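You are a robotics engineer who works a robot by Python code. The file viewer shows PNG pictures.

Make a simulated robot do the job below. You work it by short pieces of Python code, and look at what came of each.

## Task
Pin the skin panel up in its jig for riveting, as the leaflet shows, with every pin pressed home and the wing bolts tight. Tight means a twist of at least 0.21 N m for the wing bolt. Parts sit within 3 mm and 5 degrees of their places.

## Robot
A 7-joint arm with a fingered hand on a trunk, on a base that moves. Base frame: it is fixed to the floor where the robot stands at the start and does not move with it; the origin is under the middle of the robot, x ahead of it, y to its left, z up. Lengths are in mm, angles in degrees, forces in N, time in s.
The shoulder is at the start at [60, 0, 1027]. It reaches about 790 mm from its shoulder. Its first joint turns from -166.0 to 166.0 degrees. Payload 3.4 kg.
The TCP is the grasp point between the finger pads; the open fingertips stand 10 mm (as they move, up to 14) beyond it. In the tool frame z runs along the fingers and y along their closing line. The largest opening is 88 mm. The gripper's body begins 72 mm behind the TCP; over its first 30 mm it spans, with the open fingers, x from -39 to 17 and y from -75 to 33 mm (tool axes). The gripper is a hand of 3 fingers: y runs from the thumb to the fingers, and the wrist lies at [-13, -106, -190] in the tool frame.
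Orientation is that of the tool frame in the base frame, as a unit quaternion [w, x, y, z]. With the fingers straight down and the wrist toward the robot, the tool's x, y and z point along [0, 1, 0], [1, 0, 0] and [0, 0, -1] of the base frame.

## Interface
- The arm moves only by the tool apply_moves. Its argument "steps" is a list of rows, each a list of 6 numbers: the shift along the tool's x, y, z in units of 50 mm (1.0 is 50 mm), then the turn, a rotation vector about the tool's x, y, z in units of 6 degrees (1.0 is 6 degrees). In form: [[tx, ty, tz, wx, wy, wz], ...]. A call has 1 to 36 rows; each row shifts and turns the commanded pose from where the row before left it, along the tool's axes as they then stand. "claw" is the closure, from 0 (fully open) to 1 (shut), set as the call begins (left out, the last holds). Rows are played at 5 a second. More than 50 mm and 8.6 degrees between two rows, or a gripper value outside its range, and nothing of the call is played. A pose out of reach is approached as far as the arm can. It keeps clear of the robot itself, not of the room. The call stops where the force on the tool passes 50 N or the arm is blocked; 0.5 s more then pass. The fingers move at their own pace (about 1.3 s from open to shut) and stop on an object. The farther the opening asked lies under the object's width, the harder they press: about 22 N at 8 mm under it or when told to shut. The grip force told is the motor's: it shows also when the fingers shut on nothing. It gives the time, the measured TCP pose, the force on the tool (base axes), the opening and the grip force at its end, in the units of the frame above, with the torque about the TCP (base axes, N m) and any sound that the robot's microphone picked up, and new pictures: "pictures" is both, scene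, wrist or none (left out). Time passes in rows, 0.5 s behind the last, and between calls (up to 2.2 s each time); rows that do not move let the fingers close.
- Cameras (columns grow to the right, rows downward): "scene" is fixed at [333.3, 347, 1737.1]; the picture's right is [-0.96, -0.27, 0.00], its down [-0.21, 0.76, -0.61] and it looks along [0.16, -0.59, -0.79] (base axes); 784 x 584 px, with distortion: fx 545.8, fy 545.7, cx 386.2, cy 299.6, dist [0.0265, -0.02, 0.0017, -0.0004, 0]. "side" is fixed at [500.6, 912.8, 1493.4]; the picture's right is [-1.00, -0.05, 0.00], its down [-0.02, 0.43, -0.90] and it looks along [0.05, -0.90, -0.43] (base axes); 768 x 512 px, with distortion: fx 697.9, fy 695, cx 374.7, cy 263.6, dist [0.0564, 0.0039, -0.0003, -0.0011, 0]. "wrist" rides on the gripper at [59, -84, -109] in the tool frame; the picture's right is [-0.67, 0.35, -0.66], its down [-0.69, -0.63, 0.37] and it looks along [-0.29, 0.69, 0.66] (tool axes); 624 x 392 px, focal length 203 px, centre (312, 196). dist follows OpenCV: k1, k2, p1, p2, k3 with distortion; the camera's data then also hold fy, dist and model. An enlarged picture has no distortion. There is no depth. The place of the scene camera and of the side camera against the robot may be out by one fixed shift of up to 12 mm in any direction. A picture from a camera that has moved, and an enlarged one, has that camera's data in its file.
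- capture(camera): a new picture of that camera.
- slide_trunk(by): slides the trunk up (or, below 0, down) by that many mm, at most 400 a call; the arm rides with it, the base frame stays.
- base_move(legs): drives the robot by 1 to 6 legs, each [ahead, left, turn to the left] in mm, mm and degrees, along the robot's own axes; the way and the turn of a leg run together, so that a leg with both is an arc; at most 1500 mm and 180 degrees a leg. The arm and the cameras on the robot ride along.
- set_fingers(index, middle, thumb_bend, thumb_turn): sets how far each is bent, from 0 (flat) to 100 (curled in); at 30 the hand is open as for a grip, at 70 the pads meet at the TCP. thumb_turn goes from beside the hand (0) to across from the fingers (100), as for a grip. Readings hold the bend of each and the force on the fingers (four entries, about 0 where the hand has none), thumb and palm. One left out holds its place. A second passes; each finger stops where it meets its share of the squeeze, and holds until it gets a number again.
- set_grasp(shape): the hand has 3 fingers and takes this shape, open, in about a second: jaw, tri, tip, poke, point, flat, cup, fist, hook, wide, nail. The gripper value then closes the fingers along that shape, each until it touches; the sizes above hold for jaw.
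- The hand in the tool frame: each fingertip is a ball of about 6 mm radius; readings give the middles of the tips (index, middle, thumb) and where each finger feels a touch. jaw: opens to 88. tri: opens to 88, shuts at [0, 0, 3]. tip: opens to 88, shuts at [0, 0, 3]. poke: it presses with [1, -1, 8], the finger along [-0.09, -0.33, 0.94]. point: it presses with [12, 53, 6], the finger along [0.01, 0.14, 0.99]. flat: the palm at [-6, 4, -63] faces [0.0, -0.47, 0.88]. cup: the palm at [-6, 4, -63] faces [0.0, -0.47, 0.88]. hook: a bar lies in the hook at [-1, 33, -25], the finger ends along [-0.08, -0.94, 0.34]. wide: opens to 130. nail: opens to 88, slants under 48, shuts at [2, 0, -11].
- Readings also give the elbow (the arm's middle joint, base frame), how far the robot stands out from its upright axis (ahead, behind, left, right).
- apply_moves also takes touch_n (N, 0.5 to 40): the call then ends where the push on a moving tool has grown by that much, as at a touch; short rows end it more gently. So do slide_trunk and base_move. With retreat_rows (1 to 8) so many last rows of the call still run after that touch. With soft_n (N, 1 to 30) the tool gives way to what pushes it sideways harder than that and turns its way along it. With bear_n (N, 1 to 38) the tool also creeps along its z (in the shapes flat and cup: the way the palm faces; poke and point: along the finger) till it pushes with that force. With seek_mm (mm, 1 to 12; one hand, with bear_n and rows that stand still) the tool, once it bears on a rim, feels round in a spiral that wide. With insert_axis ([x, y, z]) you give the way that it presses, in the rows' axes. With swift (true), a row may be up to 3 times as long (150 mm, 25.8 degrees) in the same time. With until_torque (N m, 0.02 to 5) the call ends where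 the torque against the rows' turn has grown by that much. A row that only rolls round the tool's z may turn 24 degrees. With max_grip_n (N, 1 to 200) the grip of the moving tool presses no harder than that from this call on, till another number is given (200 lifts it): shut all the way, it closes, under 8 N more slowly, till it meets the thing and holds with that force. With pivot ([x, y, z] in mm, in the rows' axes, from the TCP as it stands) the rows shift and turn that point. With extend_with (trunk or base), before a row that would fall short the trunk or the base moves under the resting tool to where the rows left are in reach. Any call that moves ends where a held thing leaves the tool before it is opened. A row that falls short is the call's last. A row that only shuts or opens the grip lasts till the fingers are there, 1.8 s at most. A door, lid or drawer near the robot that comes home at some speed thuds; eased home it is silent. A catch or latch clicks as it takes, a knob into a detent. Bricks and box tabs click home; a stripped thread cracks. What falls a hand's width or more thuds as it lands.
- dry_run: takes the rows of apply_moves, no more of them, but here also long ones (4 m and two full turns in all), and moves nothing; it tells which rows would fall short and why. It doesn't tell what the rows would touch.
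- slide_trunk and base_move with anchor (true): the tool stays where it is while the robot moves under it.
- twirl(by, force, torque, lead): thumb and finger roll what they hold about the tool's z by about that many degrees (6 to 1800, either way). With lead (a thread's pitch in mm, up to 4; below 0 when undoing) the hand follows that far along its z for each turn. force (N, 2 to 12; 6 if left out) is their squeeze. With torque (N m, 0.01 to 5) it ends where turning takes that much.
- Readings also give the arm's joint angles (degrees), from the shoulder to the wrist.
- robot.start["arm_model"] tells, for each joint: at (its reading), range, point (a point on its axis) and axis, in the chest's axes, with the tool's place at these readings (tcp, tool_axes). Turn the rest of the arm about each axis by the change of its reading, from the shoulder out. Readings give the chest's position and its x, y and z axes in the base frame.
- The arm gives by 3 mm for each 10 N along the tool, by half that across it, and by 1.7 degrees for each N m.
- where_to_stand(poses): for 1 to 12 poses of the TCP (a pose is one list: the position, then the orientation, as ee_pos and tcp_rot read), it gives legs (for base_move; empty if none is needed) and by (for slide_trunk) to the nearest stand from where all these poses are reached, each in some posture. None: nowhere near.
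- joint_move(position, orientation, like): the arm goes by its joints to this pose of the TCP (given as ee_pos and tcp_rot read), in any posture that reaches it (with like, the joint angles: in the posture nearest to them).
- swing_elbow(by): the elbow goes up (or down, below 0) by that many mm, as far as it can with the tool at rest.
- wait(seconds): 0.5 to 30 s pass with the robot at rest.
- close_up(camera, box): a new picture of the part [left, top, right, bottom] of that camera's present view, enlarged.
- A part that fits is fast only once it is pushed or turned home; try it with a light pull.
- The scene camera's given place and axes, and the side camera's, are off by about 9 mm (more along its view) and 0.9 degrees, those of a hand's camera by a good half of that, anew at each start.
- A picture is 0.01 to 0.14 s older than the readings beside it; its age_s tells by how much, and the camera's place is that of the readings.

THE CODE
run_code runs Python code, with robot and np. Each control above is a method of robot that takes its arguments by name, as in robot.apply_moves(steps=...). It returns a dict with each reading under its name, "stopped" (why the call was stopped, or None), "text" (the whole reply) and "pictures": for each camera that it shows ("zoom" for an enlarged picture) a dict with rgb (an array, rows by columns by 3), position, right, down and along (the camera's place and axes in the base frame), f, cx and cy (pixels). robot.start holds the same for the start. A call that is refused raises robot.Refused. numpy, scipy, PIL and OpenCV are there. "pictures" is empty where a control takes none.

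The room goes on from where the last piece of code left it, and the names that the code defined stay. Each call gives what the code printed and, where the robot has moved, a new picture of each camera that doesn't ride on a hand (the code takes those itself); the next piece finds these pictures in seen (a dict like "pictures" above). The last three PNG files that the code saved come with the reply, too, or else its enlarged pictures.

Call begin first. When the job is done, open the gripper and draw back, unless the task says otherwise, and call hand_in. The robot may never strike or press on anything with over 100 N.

Request:
begin()

```text
The code runs in /workdir/runs/start0.
clock: 0.0
ee_pos: [373.3, -58.9, 1200.2]
tcp_rot: [0.001, 0.707, 0.707, 0.0]
ft_force: [0.4, -0.3, -0.1]
moment: [0.0, 0.01, 0.05]
grip_width: 87.6
grasp_force: 0.1
shape: jaw
bend: [30.0, 30.0, 30.0, 97.0]
finger forces: [0.0, 0.0, 0.0, 0.1, 0.1, 0.0]
fingertips: [[4.6, 48.8, 2.6], [-8.9, 50.3, 3.9], [0.0, -50.5, 0.8]]
joint angles: [4.7, -23.9, -9.2, 98.9, 5.2, 68.7, -14.6]
elbow: [-15.6, 4.5, 1280.2]
trunk travel left (down, up): [-500.0, 90.0]
robot x, y, heading: [-0.4, 1.3, 0.1]
stands out: [437.0, 245.0, 237.0, 236.0]
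chest position: [0.1, 0.7, 1026.6]
chest axes: [[1.0, 0.0, 0.0008], [0.0, 1.0, -0.0004], [-0.0008, 0.0004, 1.0]]
at 0 s; pictures: scene, side
```

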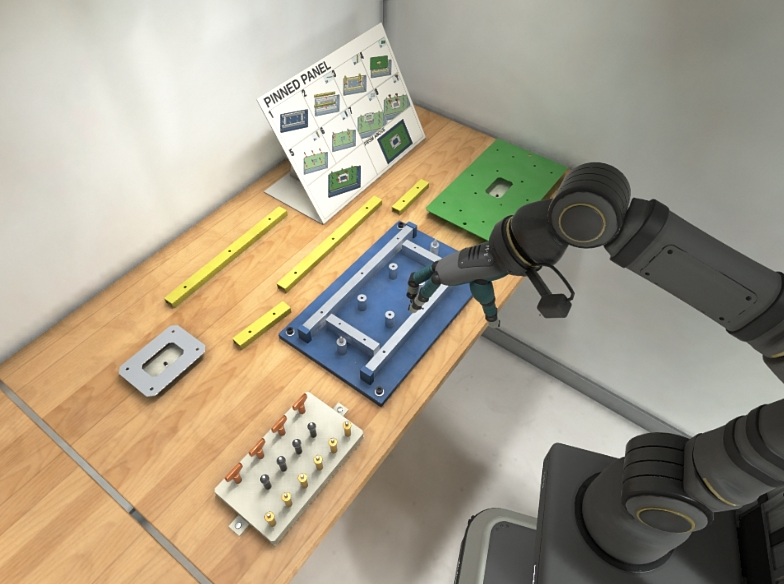

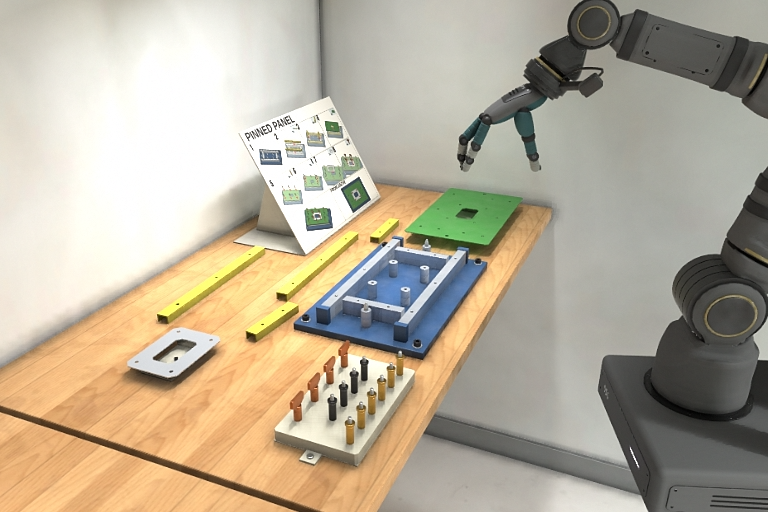

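```python
import numpy as np, time
from PIL import Image
print(robot.start.keys())
print(robot.start["arm_model"])
r=robot.close_up(camera="scene", box=[250,15,440,230])
print(r['text'])
z=r['pictures']['zoom']; print({k:(v if k!='rgb' else v.shape) for k,v in z.items()})
Image.fromarray(z['rgb']).save('a.png')
r=robot.close_up(camera="side", box=[230,90,390,260])
z=r['pictures']['zoom']; print({k:(v if k!='rgb' else v.shape) for k,v in z.items()})
Image.fromarray(z['rgb']).save('b.png')
r=robot.capture(camera='wrist')
z=r['pictures']['wrist']; print({k:(v if k!='rgb' else v.shape) for k,v in z.items()})
Image.fromarray(z['rgb']).save('c.png')
```

```text
dict_keys(['stopped', 'text', 'clock', 'ee_pos', 'tcp_rot', 'ft_force', 'moment', 'grip_width', 'grasp_force', 'shape', 'bend', 'finger forces', 'fingertips', 'joint angles', 'elbow', 'trunk travel left (down, up)', 'robot x, y, heading', 'stands out', 'chest position', 'chest axes', 'pictures', 'arm_model'])
{'at': [4.66, -23.86, -9.17, 98.94, 5.19, 68.7, -14.59], 'range': [[-164.0, 164.0], [-84.0, 118.0], [-147.0, 147.0], [2.0, 147.0], [-164.0, 164.0], [-115.0, 115.0], [-172.0, 172.0]], 'point': [[60.7, -0.4, -153.2], [60.8, -0.5, 0.3], [29.3, 2.1, 71.8], [-13.6, 0.0, 252.2], [70.8, -23.4, 310.3], [269.1, -73.0, 363.4], [311.2, -73.0, 307.5]], 'axis': [[-0.0008, 0.0004, -1.0], [0.0813, 0.9967, 0.0004], [-0.4025, 0.0325, 0.9148], [0.2256, 0.9721, 0.0648], [0.9389, -0.2347, 0.2517], [0.2012, 0.9677, 0.1518], [0.6012, 0.0003, -0.7991]], 'slides': [False, False, False, False, False, False, False], 'tcp': [374.9, -60.2, 173.5], 'tool_axes': [[-0.0001, 1.0, 0.0004], [1.0, 0.0001, -0.0008], [-0.0008, 0.0004, -1.0]]}
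2.73 times; it has an f, cx and cy of its own
{'position': array([ 333.3,  347. , 1737.1]), 'right': array([-0.9641, -0.2655,  0.    ]), 'down': array([-0.2094,  0.7604, -0.6147]), 'along': array([ 0.1632, -0.5927, -0.7887]), 'f': 1490.3, 'cx': 504.0, 'cy': 774.7, 'age_s': 0.106, 'rgb': (585, 784, 3)}
{'position': array([ 500.6,  912.8, 1493.4]), 'right': array([-0.9987, -0.0502,  0.    ]), 'down': array([-0.0214,  0.4254, -0.9047]), 'along': array([ 0.0454, -0.9036, -0.426 ]), 'f': 2101.1, 'cx': 578.0, 'cy': 522.9, 'age_s': 0.061, 'rgb': (512, 768, 3)}
{'position': array([2.8910e+02, 4.0000e-01, 1.3093e+03]), 'right': array([ 0.3476, -0.6698,  0.6563]), 'down': array([-0.6301, -0.6851, -0.3656]), 'along': array([ 0.6944, -0.2865, -0.6601]), 'f': 202.7, 'cx': 312.0, 'cy': 196.0, 'age_s': 0.031, 'rgb': (392, 624, 3)}
at 0 s; pictures: a.png, b.png, c.png
```

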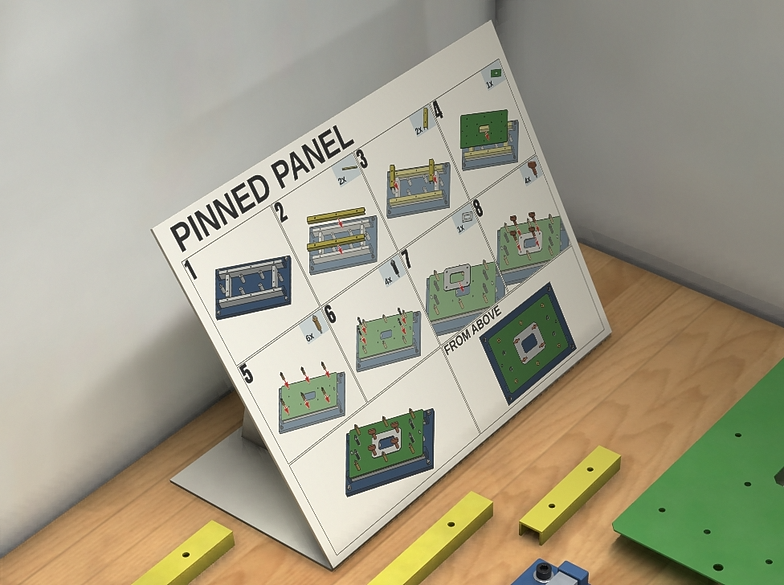

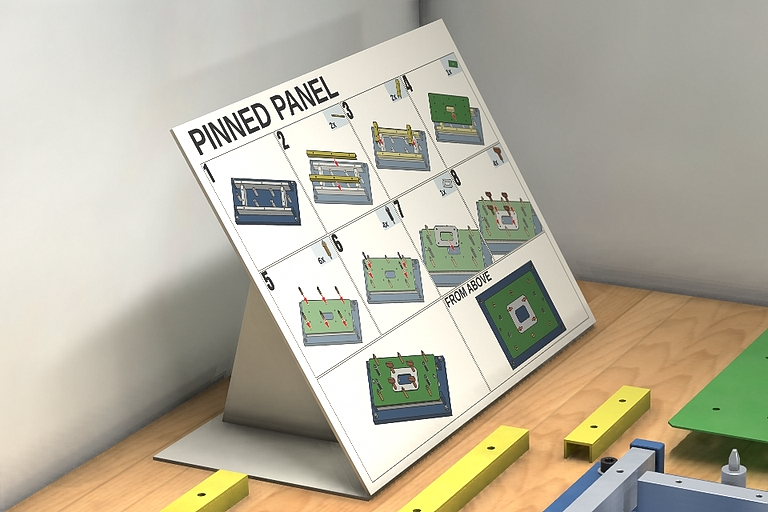

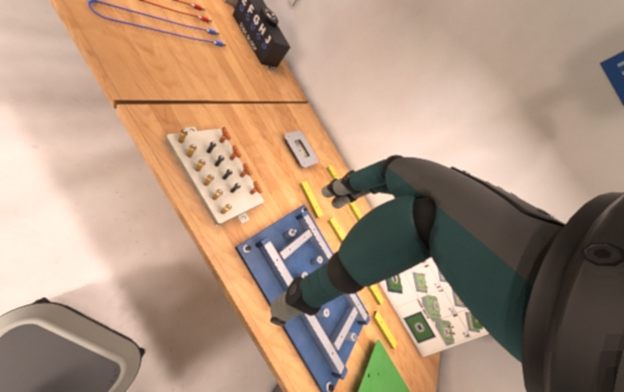

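```python
def zoom(cam, box, name=None):
    r=robot.close_up(camera=cam, box=[int(b) for b in box])
    z=r['pictures']['zoom']
    if name: Image.fromarray(z['rgb']).save(name)
    return z
z=zoom('side',[250,110,360,185],'a.png')
z=zoom('side',[270,140,380,215],'b.png')
z=zoom('side',[280,170,390,245],'c.png')
```

```text
at 0 s; pictures: a.png, b.png, c.png
```

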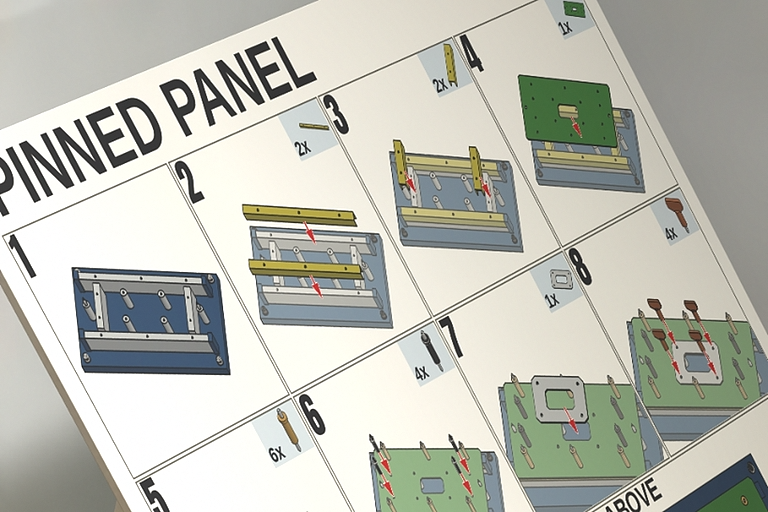

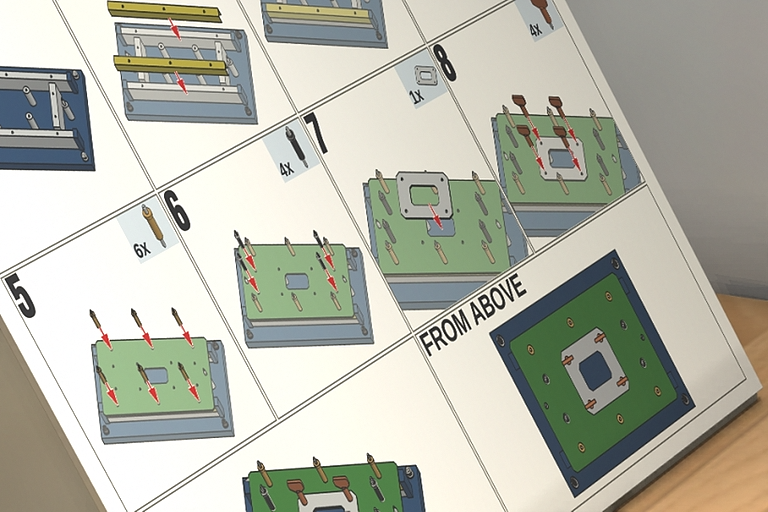

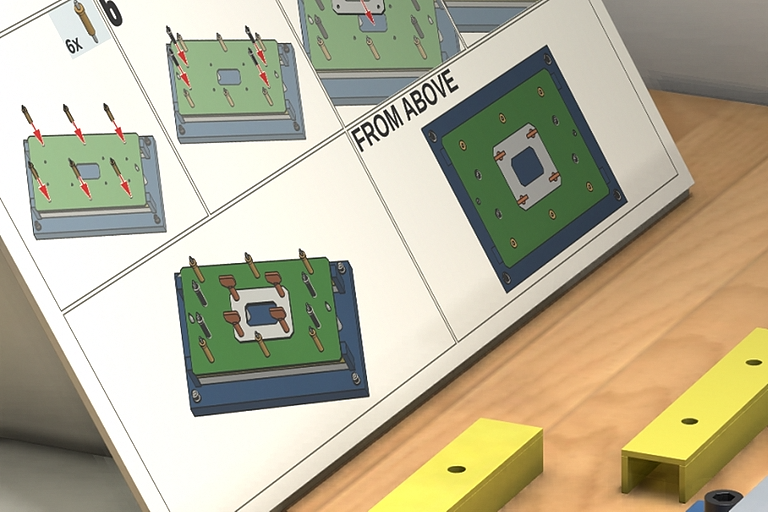

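```python
z=zoom('scene',[270,210,490,410],'a.png')
z=zoom('side',[285,225,495,365],'b.png')
z=zoom('side',[265,335,430,470],'c.png')
```

```text
at 0 s; pictures: a.png, b.png, c.png
```

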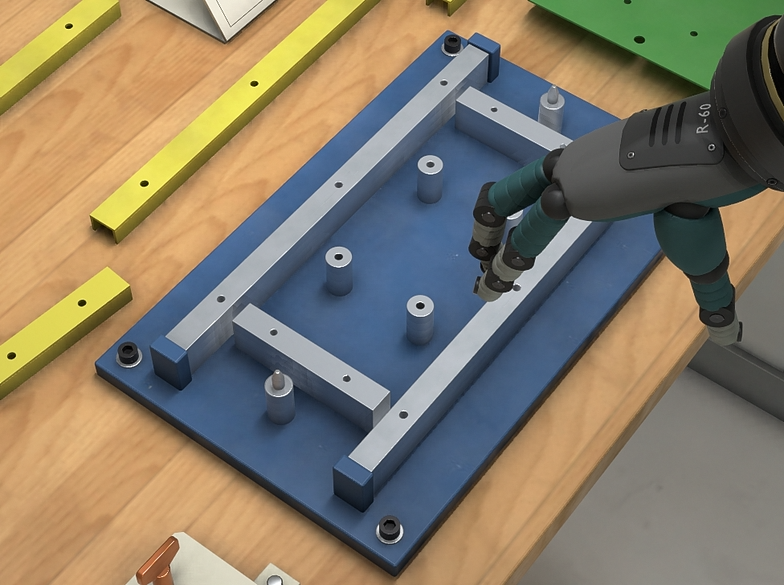

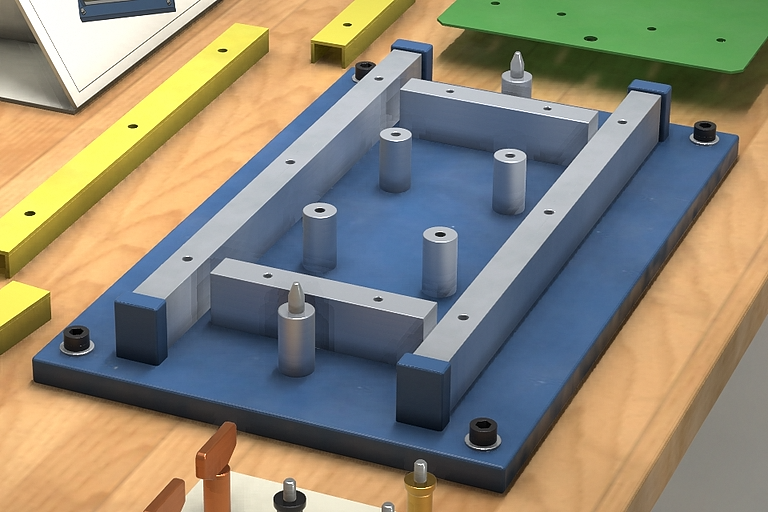

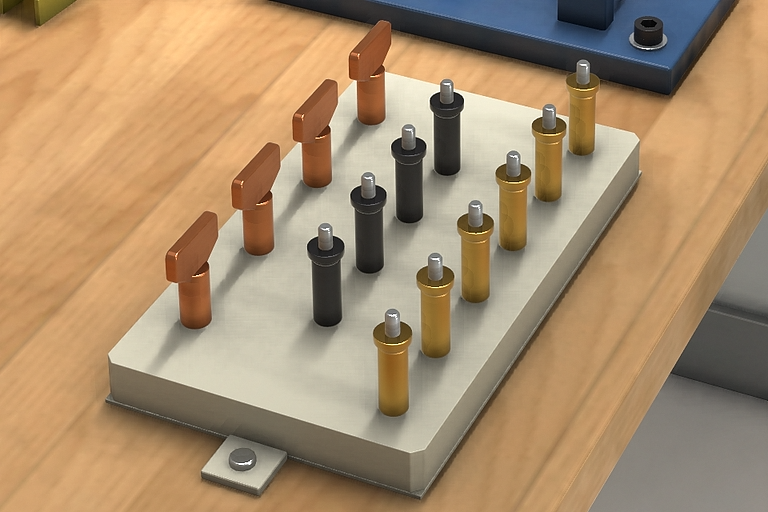

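```python
z=zoom('side',[395,175,535,260],'a.png')
z=zoom('side',[115,310,235,390],'b.png')
z=zoom('scene',[205,385,375,550],'c.png')
```

```text
at 0 s; pictures: a.png, b.png, c.png
```

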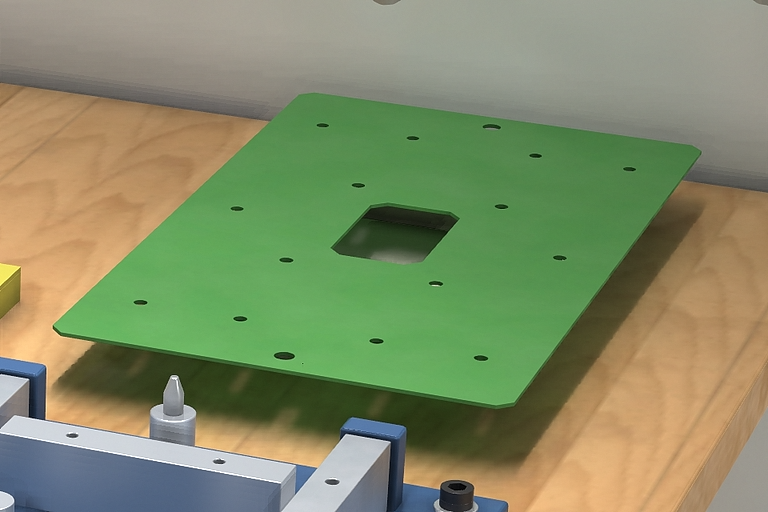

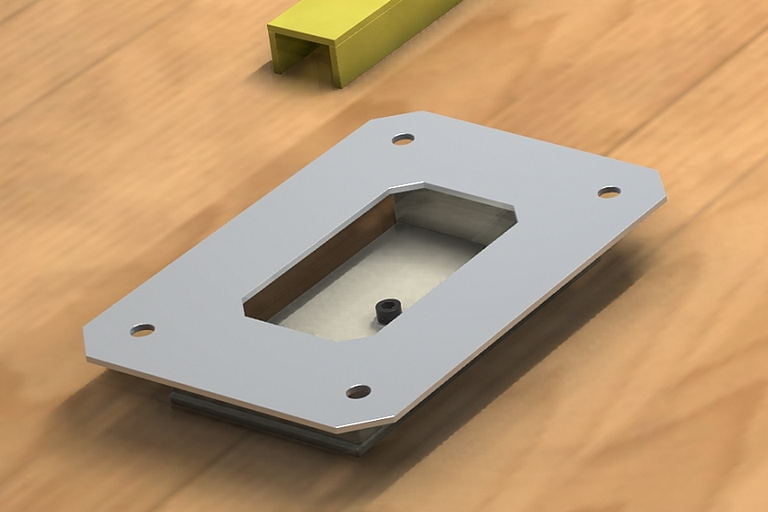

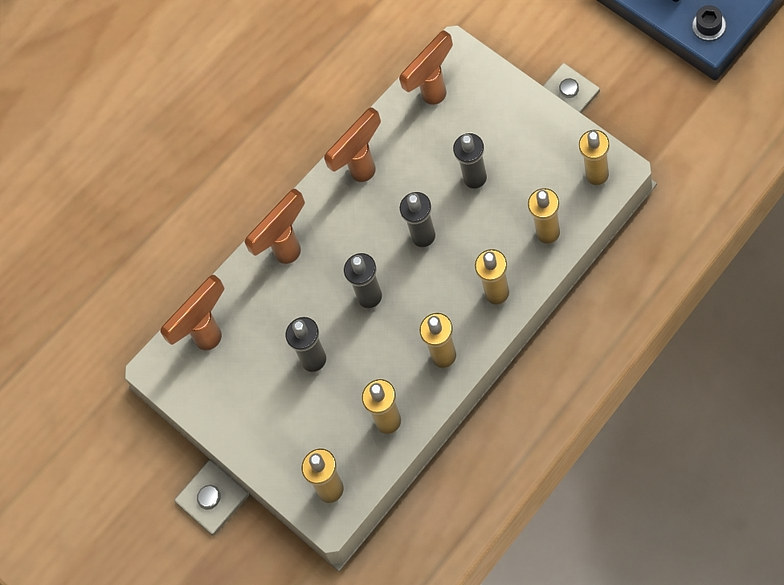

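```python
lib = r'''
import numpy as np, cv2, pickle
from PIL import Image, ImageDraw
from scipy.spatial.transform import Rotation as Rot
np.set_printoptions(precision=2, suppress=True, linewidth=160)
def q2R(q): return Rot.from_quat([q[1],q[2],q[3],q[0]]).as_matrix()
def R2q(R):
    q=Rot.from_matrix(R).as_quat(); return [float(q[3]),float(q[0]),float(q[1]),float(q[2])]
def orth(M):
    u,s,vt=np.linalg.svd(M); return u@vt
CORR={'scene':np.zeros(6),'side':np.zeros(6)}
def campose(z,corr=None):
    R=orth(np.stack([z['right'],z['down'],z['along']],1)); p=np.array(z['position'],float)
    c=corr if corr is not None else CORR.get(z.get('cam'),np.zeros(6))
    return R@Rot.from_rotvec(np.radians(c[3:6])).as_matrix(), p+R@c[:3]
def nrm(z,uv):
    uv=np.array(uv,float).reshape(-1,2)
    if z.get('dist') is not None and np.any(z['dist']):
        K=np.array([[z['f'],0,z['cx']],[0,z.get('fy',z['f']),z['cy']],[0,0,1]])
        return cv2.undistortPoints(uv.reshape(-1,1,2),K,np.array(z['dist'],float)).reshape(-1,2)
    return (uv-[z['cx'],z['cy']])/[z['f'],z.get('fy',z['f'])]
def ray(z,uv):
    R,p=campose(z); n=nrm(z,uv)[0]; d=R@np.array([n[0],n[1],1]); return p,d/np.linalg.norm(d)
def onz(z,uv,h):
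    p,d=ray(z,uv); return p+d*(h-p[2])/d[2]
def proj(z,P):
    R,p=campose(z); P=np.array(P,float); c=(P.reshape(-1,3)-p)@R
    if z.get('dist') is not None and np.any(z['dist']):
        K=np.array([[z['f'],0,z['cx']],[0,z.get('fy',z['f']),z['cy']],[0,0,1]])
        uv=cv2.projectPoints(c.reshape(-1,1,3),np.zeros(3),np.zeros(3),K,np.array(z['dist'],float))[0].reshape(-1,2)
    else:
        uv=c[:,:2]/c[:,2:]*[z['f'],z.get('fy',z['f'])]+[z['cx'],z['cy']]
    return uv.reshape(P.shape[:-1]+(2,))
def tri(*obs):
    A=np.zeros((3,3)); b=np.zeros(3); rs=[]
    for z,uv in obs:
        p,d=ray(z,uv); M=np.eye(3)-np.outer(d,d); A+=M; b+=M@p; rs.append((p,M))
    X=np.linalg.solve(A,b)
    return X, [float(np.linalg.norm(M@(X-p))) for p,M in rs]
def zoom(cam, box, name=None):
    r=robot.close_up(camera=cam, box=[int(round(b)) for b in box])
    z=dict(r['pictures']['zoom']); z['cam']=cam
    z['ee']=r.get('ee_pos'); z['rot']=r.get('tcp_rot')
    if name: Image.fromarray(z['rgb']).save(name)
    return z
def cap(cam,name=None):
    r=robot.capture(camera=cam); z=dict(r['pictures'][cam]); z['cam']=cam
    z['ee']=r.get('ee_pos'); z['rot']=r.get('tcp_rot')
    if name: Image.fromarray(z['rgb']).save(name)
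    return z
'''
open('lib.py','w').write(lib); exec(lib)
FULL={c:cap(c) for c in ['scene','side']}
for c in FULL: print({k:(v if k!='rgb' else v.shape) for k,v in FULL[c].items()})
A=zoom('scene',[270,210,490,410]); B=zoom('side',[285,225,495,365])
pairs={'L1':((221,299),(188,259)),'L2':((339,185),(290,162)),'L3':((444,83),(378,79)),'R1':((403,414),(463,317)),'S1':((273,332),(268,276)),'S2':((346,378),(378,299)),'S3':((494,109),(450,91)),
'P1':((339,257),(320,210)),'P2':((420,306),(440,234)),'P3':((430,164),(396,134)),'bolt1':((127,351),(77,333)),'bolt2':((388,527),(483,426)),'y1':((144,183),(30,213)),'y2':((254,83),(133,126)),'sk':((639,40),(591,39))}
for k,(a,b) in pairs.items(): print(k,*tri((A,a),(B,b)))
```

```text
{'position': array([ 333.3,  347. , 1737.1]), 'right': array([-0.96, -0.27,  0.  ]), 'down': array([-0.21,  0.76, -0.61]), 'along': array([ 0.16, -0.59, -0.79]), 'f': 545.8, 'cx': 386.2, 'cy': 299.6, 'fy': 545.7, 'dist': array([ 0.03, -0.02,  0.  , -0.  ,  0.  ]), 'model': 'radial', 'age_s': 0.106, 'rgb': (584, 784, 3), 'cam': 'scene', 'ee': None, 'rot': None}
{'position': array([ 500.6,  912.8, 1493.4]), 'right': array([-1.  , -0.05,  0.  ]), 'down': array([-0.02,  0.43, -0.9 ]), 'along': array([ 0.05, -0.9 , -0.43]), 'f': 697.9, 'cx': 374.7, 'cy': 263.6, 'fy': 695.0, 'dist': array([ 0.06,  0.  , -0.  , -0.  ,  0.  ]), 'model': 'radial', 'age_s': 0.061, 'rgb': (512, 768, 3), 'cam': 'side', 'ee': None, 'rot': None}
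L1 [ 626.52 -232.12  883.89] [3.5739867860972643, 3.573986786097308]
L2 [ 580.99 -349.57  883.26] [4.436718358789886, 4.436718358789975]
L3 [ 535.64 -466.98  882.41] [5.019536094431377, 5.019536094431575]
R1 [ 485.59 -176.49  885.14] [3.98909254647171, 3.98909254647164]
S1 [ 584.4  -215.41  884.26] [3.493003096807444, 3.493003096807316]
S2 [ 527.93 -193.16  884.83] [3.7435883460069235, 3.743588346007026]
S3 [ 493.1  -449.99  883.37] [4.758564162543047, 4.758564162543099]
P1 [ 561.1  -285.19  886.66] [4.284936566598156, 4.2849365665980885]
P2 [ 497.35 -259.38  887.48] [4.403787396432205, 4.403787396432103]
P3 [ 523.45 -383.07  886.19] [4.332705446124878, 4.332705446124897]
bolt1 [ 678.61 -188.08  864.12] [3.164125002045331, 3.1641250020456213]
bolt2 [ 475.75 -106.87  866.19] [3.896651370162856, 3.89665137016281]
y1 [ 725.77 -336.43  854.88] [3.4606338932856895, 3.4606338932858027]
y2 [ 682.1  -454.86  854.02] [4.019388925493516, 4.0193889254938036]
sk [ 404.92 -562.34  870.95] [5.160736980147909, 5.160736980147861]
at 0 s; pictures: 016_zoom.png, 017_zoom.png
```

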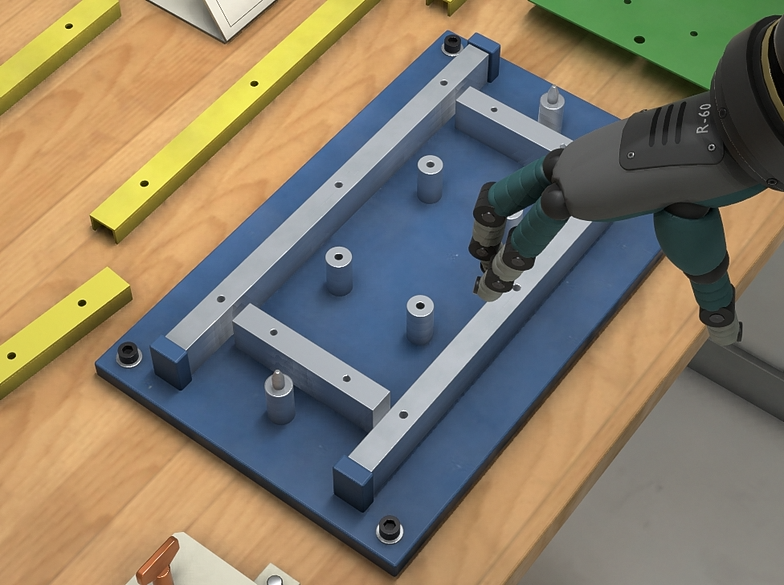

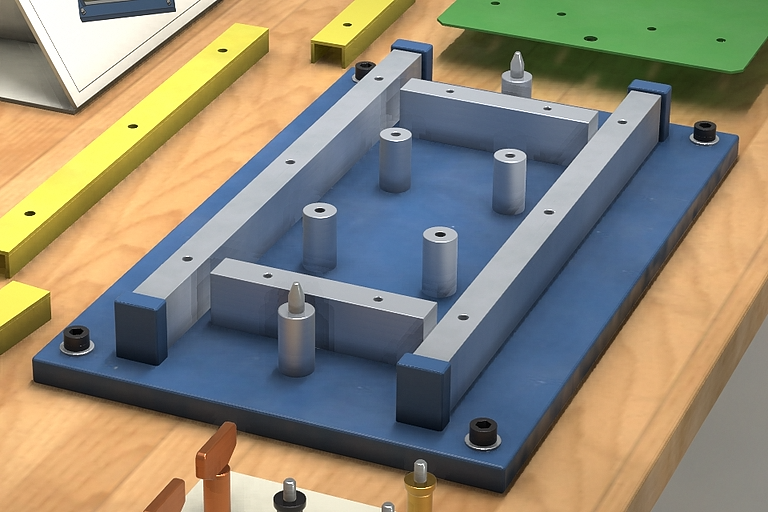

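```python
S,D=FULL['scene'],FULL['side']
ang=np.radians(-21.2); U=np.array([np.cos(ang),np.sin(ang),0]); V=np.array([-np.sin(ang),np.cos(ang),0])
def uv(P): return np.array([P@U,P@V,P[2]])
for n,p in {'edge1':(300,570),'edge2':(478,325),'edge3':(400,430)}.items(): print(n,uv(onz(S,p,838)))
for n,p in {'edge1':(363,505),'edge2':(550,209)}.items(): print(n,uv(onz(D,p,838)))
print('chest',tri((S,(551,443)),(D,(603,356))))
for n,p,h in [('farL a',(168,301),854),('farL b',(284,209),854),('nearL a',(280,285),854),('nearL b',(378,199),854),('sh1',(262,322),854),('sh2',(411,194),854),('dbl',(162,359),870),('skin',(499,187),871),('rack',(290,465),865),('leaf1',(324,223),838),('leaf2',(427,137),838),('leaf3',(264,192),838)]:
    P=onz(S,p,h); print(n,P,uv(P))
print('leaf top',uv(tri((S,(257,98)),(D,(238,133)))[0]),uv(tri((S,(382,23)),(D,(329,97)))[0]))
def Rdown(yaw):
    # fingers down, tool y (thumb->fingers) along heading yaw
    a=np.radians(yaw); y=np.array([np.cos(a),np.sin(a),0]); zz=np.array([0,0,-1.]); return np.stack([np.cross(y,zz),y,zz],1)
print(Rdown(0))
poses=[]
for (u,v,h) in [(870,40,845),(730,-120,845),(590,-115,900),(560,-510,870),(540,280,880),(790,280,870)]:
    P=u*U+v*V; P[2]=h; poses.append(list(P)+R2q(Rdown(-21.2)))
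print(robot.where_to_stand(poses=poses)['text'])
```

```text
edge1 [400.55 370.7  838.  ]
edge2 [ 415.97 -176.79  838.  ]
edge3 [410.37 100.17 838.  ]
edge1 [424.48 423.82 838.  ]
edge2 [ 420.97 -736.98  838.  ]
chest (array([168.5 , -92.67, 857.82]), [3.3511880937917575, 3.35118809379171])
farL a [ 944.16 -195.34  854.  ] [950.91 159.31 854.  ]
farL b [ 819.72 -513.6   854.  ] [ 949.97 -182.41  854.  ]
nearL a [ 740.62 -295.05  854.  ] [797.2   -7.25 854.  ]
nearL b [ 616.1  -606.05  854.  ] [ 793.56 -342.24  854.  ]
sh1 [ 738.73 -196.93  854.  ] [759.95  83.54 854.  ]
sh2 [ 544.16 -644.41  854.  ] [ 740.37 -404.02  854.  ]
dbl [875.44 -60.64 870.  ] [838.12 260.04 870.  ]
skin [ 342.92 -705.38  871.  ] [ 574.8  -533.63  871.  ]
rack [574.32  63.47 865.  ] [512.5  266.86 865.  ]
leaf1 [ 720.37 -509.53  838.  ] [ 855.88 -214.54  838.  ]
leaf2 [ 561.23 -898.35  838.  ] [ 848.11 -634.6   838.  ]
leaf3 [ 898.8  -573.01  838.  ] [1045.19 -209.2   838.  ]
leaf top [1021.34 -224.38 1097.46] [1013.78 -645.23 1095.8 ]
[[-0.  1.  0.]
 [ 1.  0.  0.]
 [ 0.  0. -1.]]
legs: [[225.0, -150.0, 0.0]]
by: -100.0
at 0 s; pictures: scene, side
```

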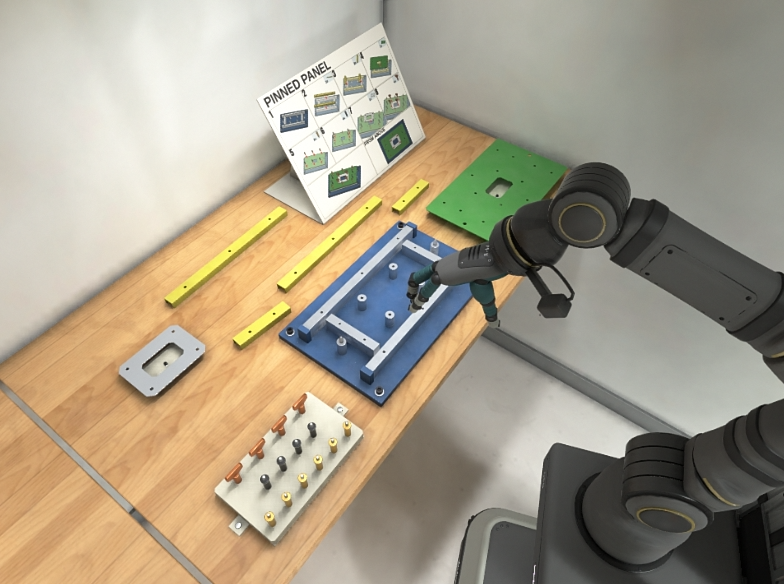

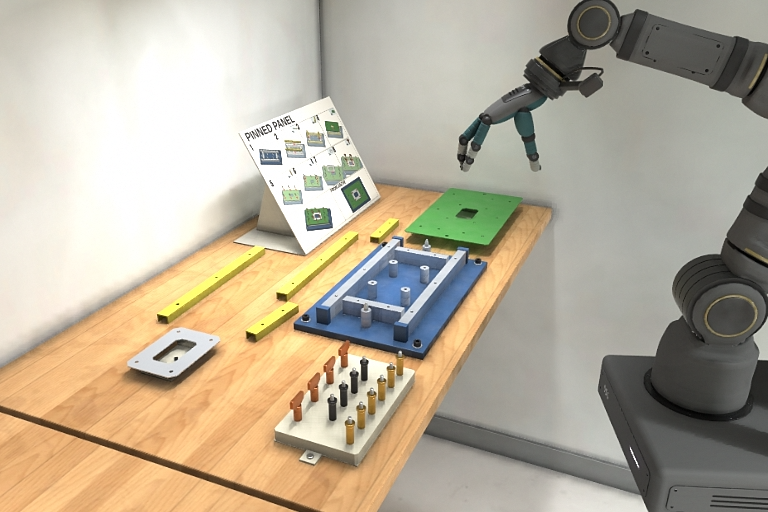

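```python
lib2=r'''
from scipy.optimize import least_squares
AM=robot.start['arm_model']
_at=np.array(AM['at']); _pt=np.array(AM['point']); _ax=np.array(AM['axis']); _ax/=np.linalg.norm(_ax,axis=1)[:,None]
_rng=np.array(AM['range']); _T0=np.array(AM['tcp']); _R0=orth(np.array(AM['tool_axes']).T)
def fk(q,allp=False):
    R=np.eye(3); t=np.zeros(3); pts=[]
    for i in range(7):
        Ri=Rot.from_rotvec(_ax[i]*np.radians(q[i]-_at[i])).as_matrix()
        pts.append(R@_pt[i]+t)
        t=t+R@(_pt[i]-Ri@_pt[i]); R=R@Ri
    if allp: return R@_T0+t,R@_R0,np.array(pts)
    return R@_T0+t,R@_R0
def ik(P,R,q0=None,w=0.02):
    q0=_at if q0 is None else np.array(q0)
    def f(q):
        p,r=fk(q); return np.r_[p-P,5*np.degrees(Rot.from_matrix(r@R.T).as_rotvec()),w*(q-q0)]
    s=least_squares(f,np.clip(q0,_rng[:,0]+1,_rng[:,1]-1),bounds=(_rng[:,0],_rng[:,1]))
    return s.x,np.linalg.norm(s.fun[:6])
def Rdown(yaw):
    a=np.radians(yaw); y=np.array([np.cos(a),np.sin(a),0]); zz=np.array([0,0,-1.]); return np.stack([np.cross(y,zz),y,zz],1)
'''
open('lib2.py','w').write(lib2); exec(lib2)
for (bu,bv,bz) in [(180,-100,1027),(180,-100,1100)]:
  print(bu,bv,bz)
  for n,(u,v,h,yaw) in {'far':(950,-10,845,0),'near':(795,-175,845,0),'sh1':(760,83,845,0),'sh2':(740,-404,845,0),'rib1':(590,10,880,90),'rib1b':(590,10,880,-90),'rib2':(590,-240,880,90),'rib2b':(590,-240,880,-90),'skin':(520,-533,870,0),'rack':(470,350,890,0),'rack2':(470,180,890,0),'jignear':(515,-115,900,0),'jignear_hi':(515,-115,980,0),'dbl':(838,260,870,0),'dbl_y':(838,260,870,20)}.items():
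    q,e=ik(np.array([u-bu,v-bv,h-bz]),Rdown(yaw)); print(n,q.round(0),round(e,1))
for h in (200,250,300,350): print(h,onz(S,(462,560),h),onz(S,(480,512),h))
```

```text
180 -100 1027
far [-8. 82. -6. 14. -0. 44. 10.] 27.8
near [ 15.  40.   6.  89.  14.  15. -24.] 0.0
sh1 [-43.  41. -27.  92.   4.  16.  23.] 0.0
sh2 [ 46.  51.  11.  71.  28.  33. -61.] 0.0
rib1 [  13.   19.   16.  116.   41.   53. -117.] 0.0
rib1b [ 88. -84.  87. 105.  47.  83.  78.] 0.0
rib2 [  42.   33.   10.   95.   26.   76. -134.] 0.0
rib2b [-20.  16. -27. 122. -42.  48. 114.] 0.0
skin [ 69.  41.   0.  81.  45.  52. -96.] 0.0
rack [-80.  35.  -8.  89. -40.  53.  98.] 0.0
rack2 [-43.   6.  23. 132. -59.  43. 110.] 0.0
jignear [  8. -16.  -1. 147.  17.  18. -25.] 40.9
jignear_hi [  8. -35.  -1. 147.   8.  33. -15.] 8.6
dbl [-37.  80. -15.  14.  -9.  54.  42.] 22.7
dbl_y [-33.  80.  -8.  14.  -1.  49.  14.] 14.1
180 -100 1100
far [-8. 89. -5. 14. -1. 37. 11.] 31.4
near [ 19.  51.  10.  87.   7.   6. -22.] 0.0
sh1 [-43.  52. -27.  91.  17.   8.  16.] 0.0
sh2 [ 50.  61.  19.  70.  22.  25. -63.] 0.0
rib1 [  34.   37.   39.  116.   25.   37. -112.] 0.0
rib1b [-62.  42. -35. 106. -11.  59. 128.] 0.0
rib2 [  47.   43.   16.   95.   21.   66. -135.] 0.0
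rib2b [-51.  51. -64. 122.  15.  30.  76.] 0.0
skin [  74.   51.    8.   81.   43.   43. -101.] 0.0
rack [-93.  46. -25.  89. -28.  41.  97.] 0.0
rack2 [-52.  19.  14. 133. -77.  39. 132.] 0.1
jignear [ -11.    5.  -21.  147.  108.    8. -116.] 51.4
jignear_hi [  9. -18.  -1. 147.  16.  20. -24.] 38.9
dbl [-37.  87. -16.  14. -10.  48.  45.] 23.5
dbl_y [-33.  87.  -9.  14.  -1.  42.  16.] 14.8
200 [235.01 -36.23 200.  ] [ 209.48 -167.94  200.  ]
250 [238.21 -23.76 250.  ] [ 213.5  -151.19  250.  ]
300 [241.41 -11.29 300.  ] [ 217.53 -134.44  300.  ]
350 [244.6    1.17 350.  ] [ 221.56 -117.69  350.  ]
at 0 s; pictures: none, as the robot has not moved
```

```python
r=robot.base_move(legs=[[0,0,-21.2],[80,-80,0]])
print(r['text'])
```

```text
clock: 2.4
ee_pos: [372.7, -290.7, 1201.1]
tcp_rot: [0.0, 0.825, 0.566, 0.0]
ft_force: [-0.8, 0.2, 0.7]
moment: [0.02, -0.02, 0.03]
grip_width: 87.6
grasp_force: 0.0
shape: jaw
bend: [30.0, 30.0, 30.0, 97.0]
finger forces: [0.0, 0.0, 0.0, 0.0, 0.0, 0.0]
fingertips: [[4.6, 48.8, 2.6], [-8.9, 50.3, 3.9], [0.0, -50.5, 0.8]]
joint angles: [4.7, -23.8, -9.2, 98.9, 5.2, 68.6, -14.6]
elbow: [32.4, -94.7, 1278.3]
trunk travel left (down, up): [-500.0, 90.0]
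robot x, y, heading: [50.0, -101.9, -21.2]
stands out: [436.0, 274.0, 267.0, 278.0]
chest position: [45.2, -100.6, 1026.3]
chest axes: [[0.9325, -0.3611, 0.0014], [0.3611, 0.9325, -0.0011], [-0.0009, 0.0015, 1.0]]
at 2 s; pictures: scene, side
```

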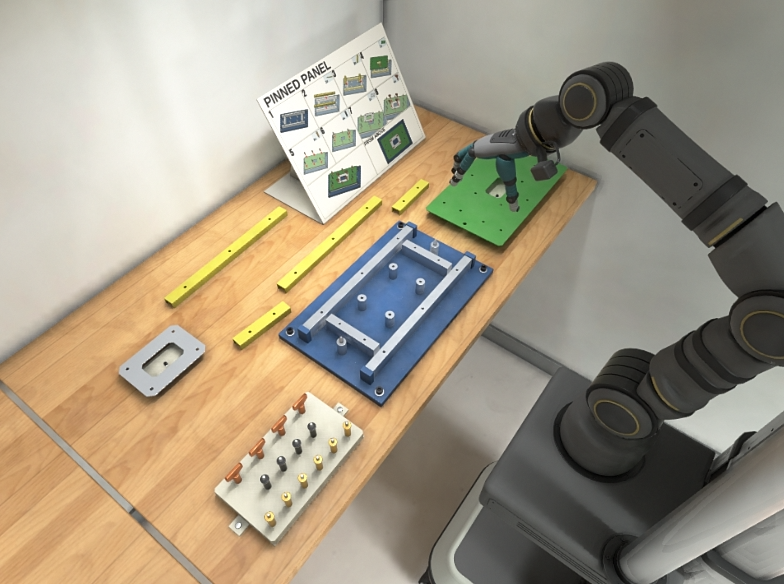

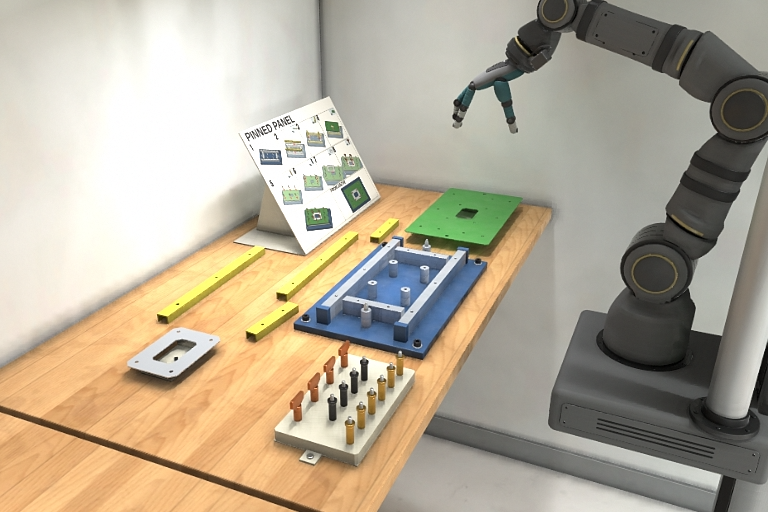

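```python
lib3=r'''
def zat(cam,P,name=None,k=6.0):
    F=FULL[cam]; H,W=F['rgb'].shape[:2]; c=proj(F,np.array(P,float)); w,h=W/k/2,H/k/2
    cx=np.clip(c[0],w,W-w); cy=np.clip(c[1],h,H-h)
    return zoom(cam,[cx-w,cy-h,cx+w,cy+h],name)
def blob(z,uv0,rad=22,dark=True,frac=0.5):
    g=z['rgb'].astype(float).mean(2) if z['rgb'].ndim==3 else z['rgb']
    x0,y0=int(round(uv0[0])),int(round(uv0[1]))
    xa,ya=max(x0-rad,0),max(y0-rad,0)
    p=cv2.GaussianBlur(g[ya:y0+rad+1,xa:x0+rad+1],(0,0),0.8)
    if not dark: p=255-p
    bg=np.median(p); mn=p.min(); th=bg-frac*(bg-mn)
    n,lab,st,cen=cv2.connectedComponentsWithStats((p<th).astype(np.uint8))
    best=None
    for i in range(1,n):
        if st[i,4]<12: continue
        d=np.hypot(cen[i,0]+xa-uv0[0],cen[i,1]+ya-uv0[1])
        if best is None or d<best[0]: best=(d,i)
    if best is None: return None,0
    m=(lab==best[1]).astype(np.uint8)
    pts=cv2.findNonZero(m); hull=cv2.convexHull(pts); m2=np.zeros_like(m); cv2.fillConvexPoly(m2,hull,1)
    ys,xs=np.nonzero(m2)
    return np.array([xs.mean()+xa,ys.mean()+ya]),len(xs)
def crop(z,uv0,rad=40,s=3,marks=()):
    M=np.array([[s,0,(rad-uv0[0])*s+ (s-1)/2],[0,s,(rad-uv0[1])*s+(s-1)/2]],float)
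    im=cv2.warpAffine(z['rgb'],M,(2*rad*s,2*rad*s),flags=cv2.INTER_CUBIC)
    for m in marks:
        q=M@np.array([m[0],m[1],1]); cv2.drawMarker(im,(int(round(q[0])),int(round(q[1]))),(255,0,0),cv2.MARKER_CROSS,9,1)
    return im
def sheet(ims,name,cols=6,labels=None):
    h=max(i.shape[0] for i in ims); w=max(i.shape[1] for i in ims); rows=(len(ims)+cols-1)//cols
    out=np.zeros((rows*h,min(cols,len(ims))*w,3),np.uint8)
    for k,i in enumerate(ims):
        out[(k//cols)*h:(k//cols)*h+i.shape[0],(k%cols)*w:(k%cols)*w+i.shape[1]]=i
        if labels: cv2.putText(out,str(labels[k]),((k%cols)*w+3,(k//cols)*h+13),cv2.FONT_HERSHEY_SIMPLEX,0.45,(255,0,255),1)
    Image.fromarray(out).save(name)
'''
open('lib3.py','w').write(lib3); exec(lib3)
t=time.time()
z1=zoom('scene',[275,215,500,410],'a.png'); z2=zoom('scene',[420,130,600,260],'b.png'); z3=zoom('scene',[110,170,440,410],'c.png')
print(time.time()-t)
```

```text
6.302441596984863
at 2 s; pictures: a.png, b.png, c.png
```

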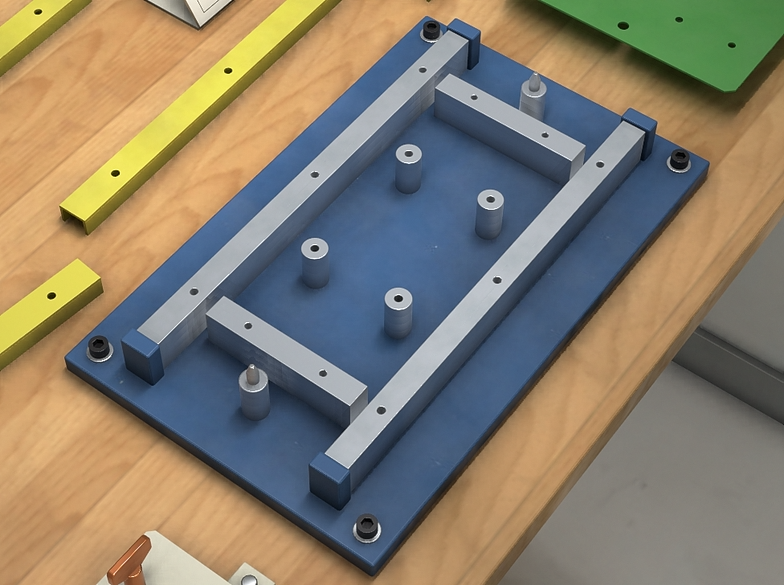

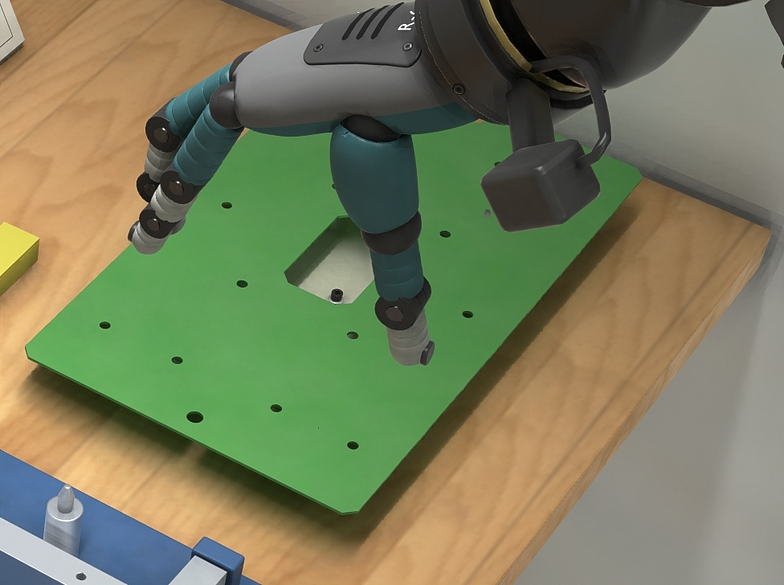

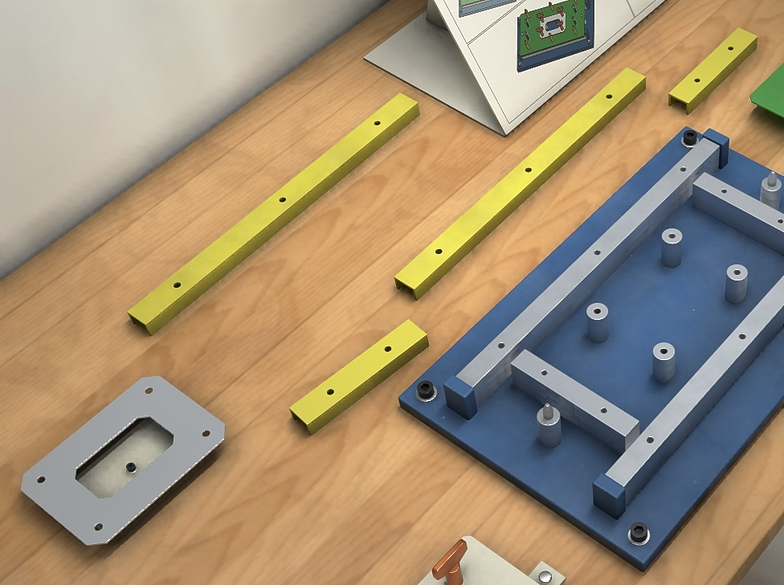

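```python
def f(x):
    CORR['side']=np.r_[0,0,0,x]; out=[]
    for k,(a,b) in pairs.items():
        X,_=tri((A,a),(B,b)); out+=list(proj(A,X)-a)+list(proj(B,X)-b)
    return np.r_[out,x*0.5]
s=least_squares(f,np.zeros(3)); print(s.x,np.abs(s.fun).max()); f(s.x)
hz={k:tri((A,a),(B,b))[0] for k,(a,b) in pairs.items()}
hr,hp,hy,hs=hz['L2'][2],hz['P1'][2],hz['y1'][2],hz['sk'][2]; print(hr,hp,hy,hs)
PT={}
for k,p in {'F1':(194,292),'F2':(315,174),'F3':(423,70),'N1':(381,410),'N2':(497,280),'N3':(600,164),'A1':(248,326),'A2':(323,373),'B1':(474,97),'B2':(545,135)}.items(): PT[k]=onz(z1,p,hr)
for k,p in {'P1':(315,248),'P2':(398,298),'P3':(409,154),'P4':(490,199)}.items(): PT[k]=onz(z1,p,hp)
for k,p in {'f1':(177,285),'f2':(282,200),'f3':(377,123),'n1':(438,251),'n2':(528,170),'n3':(609,96),'a1':(330,392),'a2':(388,349),'b1':(697,80),'b2':(731,48)}.items(): PT[k]=onz(z3,p,hy)
for k,p in {'d1':(41,479),'d2':(98,527),'d3':(149,390),'d4':(206,433)}.items(): PT[k]=onz(z3,p,hs)
for k,p in {'sF1':(105,325),'sF2':(227,205),'sA1':(177,360),'sA2':(276,408),'sN1':(352,445),'sN2':(468,314),'sP1':(242,283),'sP2':(352,335),'sP4':(445,233),'sL1':(195,417)}.items(): PT[k]=onz(z2,p,hs)
OBS={}
def collect(cam,keys,PT,rad=22):
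    out={}; zs=[]
    for k in keys:
        z=None
        for zz in zs:
            q=proj(zz,PT[k]); H,W=zz['rgb'].shape[:2]
            if 40<q[0]<W-40 and 40<q[1]<H-40: z=zz;break
        if z is None: z=zat(cam,PT[k]); zs.append(z)
        q=proj(z,PT[k]); b,a=blob(z,q,rad)
        if b is not None: b,a=blob(z,b,14 if not k.startswith('sL') else 22)
        out[k]=(z,b,a)
    return out
for cam in ['scene','side']:
    OBS[cam]=collect(cam,list(PT),PT)
    sheet([crop(z,b,20,3,[b]) for z,b,a in OBS[cam].values()],cam+'.png',10,list(OBS[cam]))
```

```text
[0.38 0.53 0.21] 0.6470184304337181
904.6483499303507 906.5863103135183 877.6286805921675 895.4493748916497
Traceback (most recent call last):
  File "code10", line 31, in <module>
    sheet([crop(z,b,20,3,[b]) for z,b,a in OBS[cam].values()],cam+'.png',10,list(OBS[cam]))
           ~~~~^^^^^^^^^^^^^^
TypeError: 'NoneType' object is not subscriptable
at 2 s; pictures: scene.png
```

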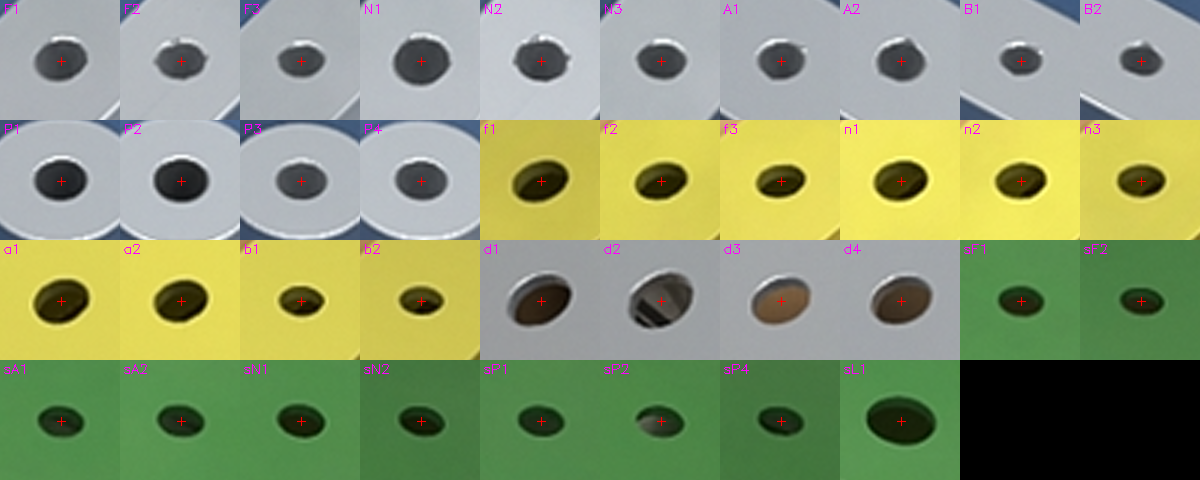

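```python
sheet([crop(z,b if b is not None else proj(z,PT[k]),30,2,[b] if b is not None else []) for k,(z,b,a) in OBS['side'].items()],'side.png',10,list(OBS['side']))
```

```text
at 2 s; pictures: side.png
```

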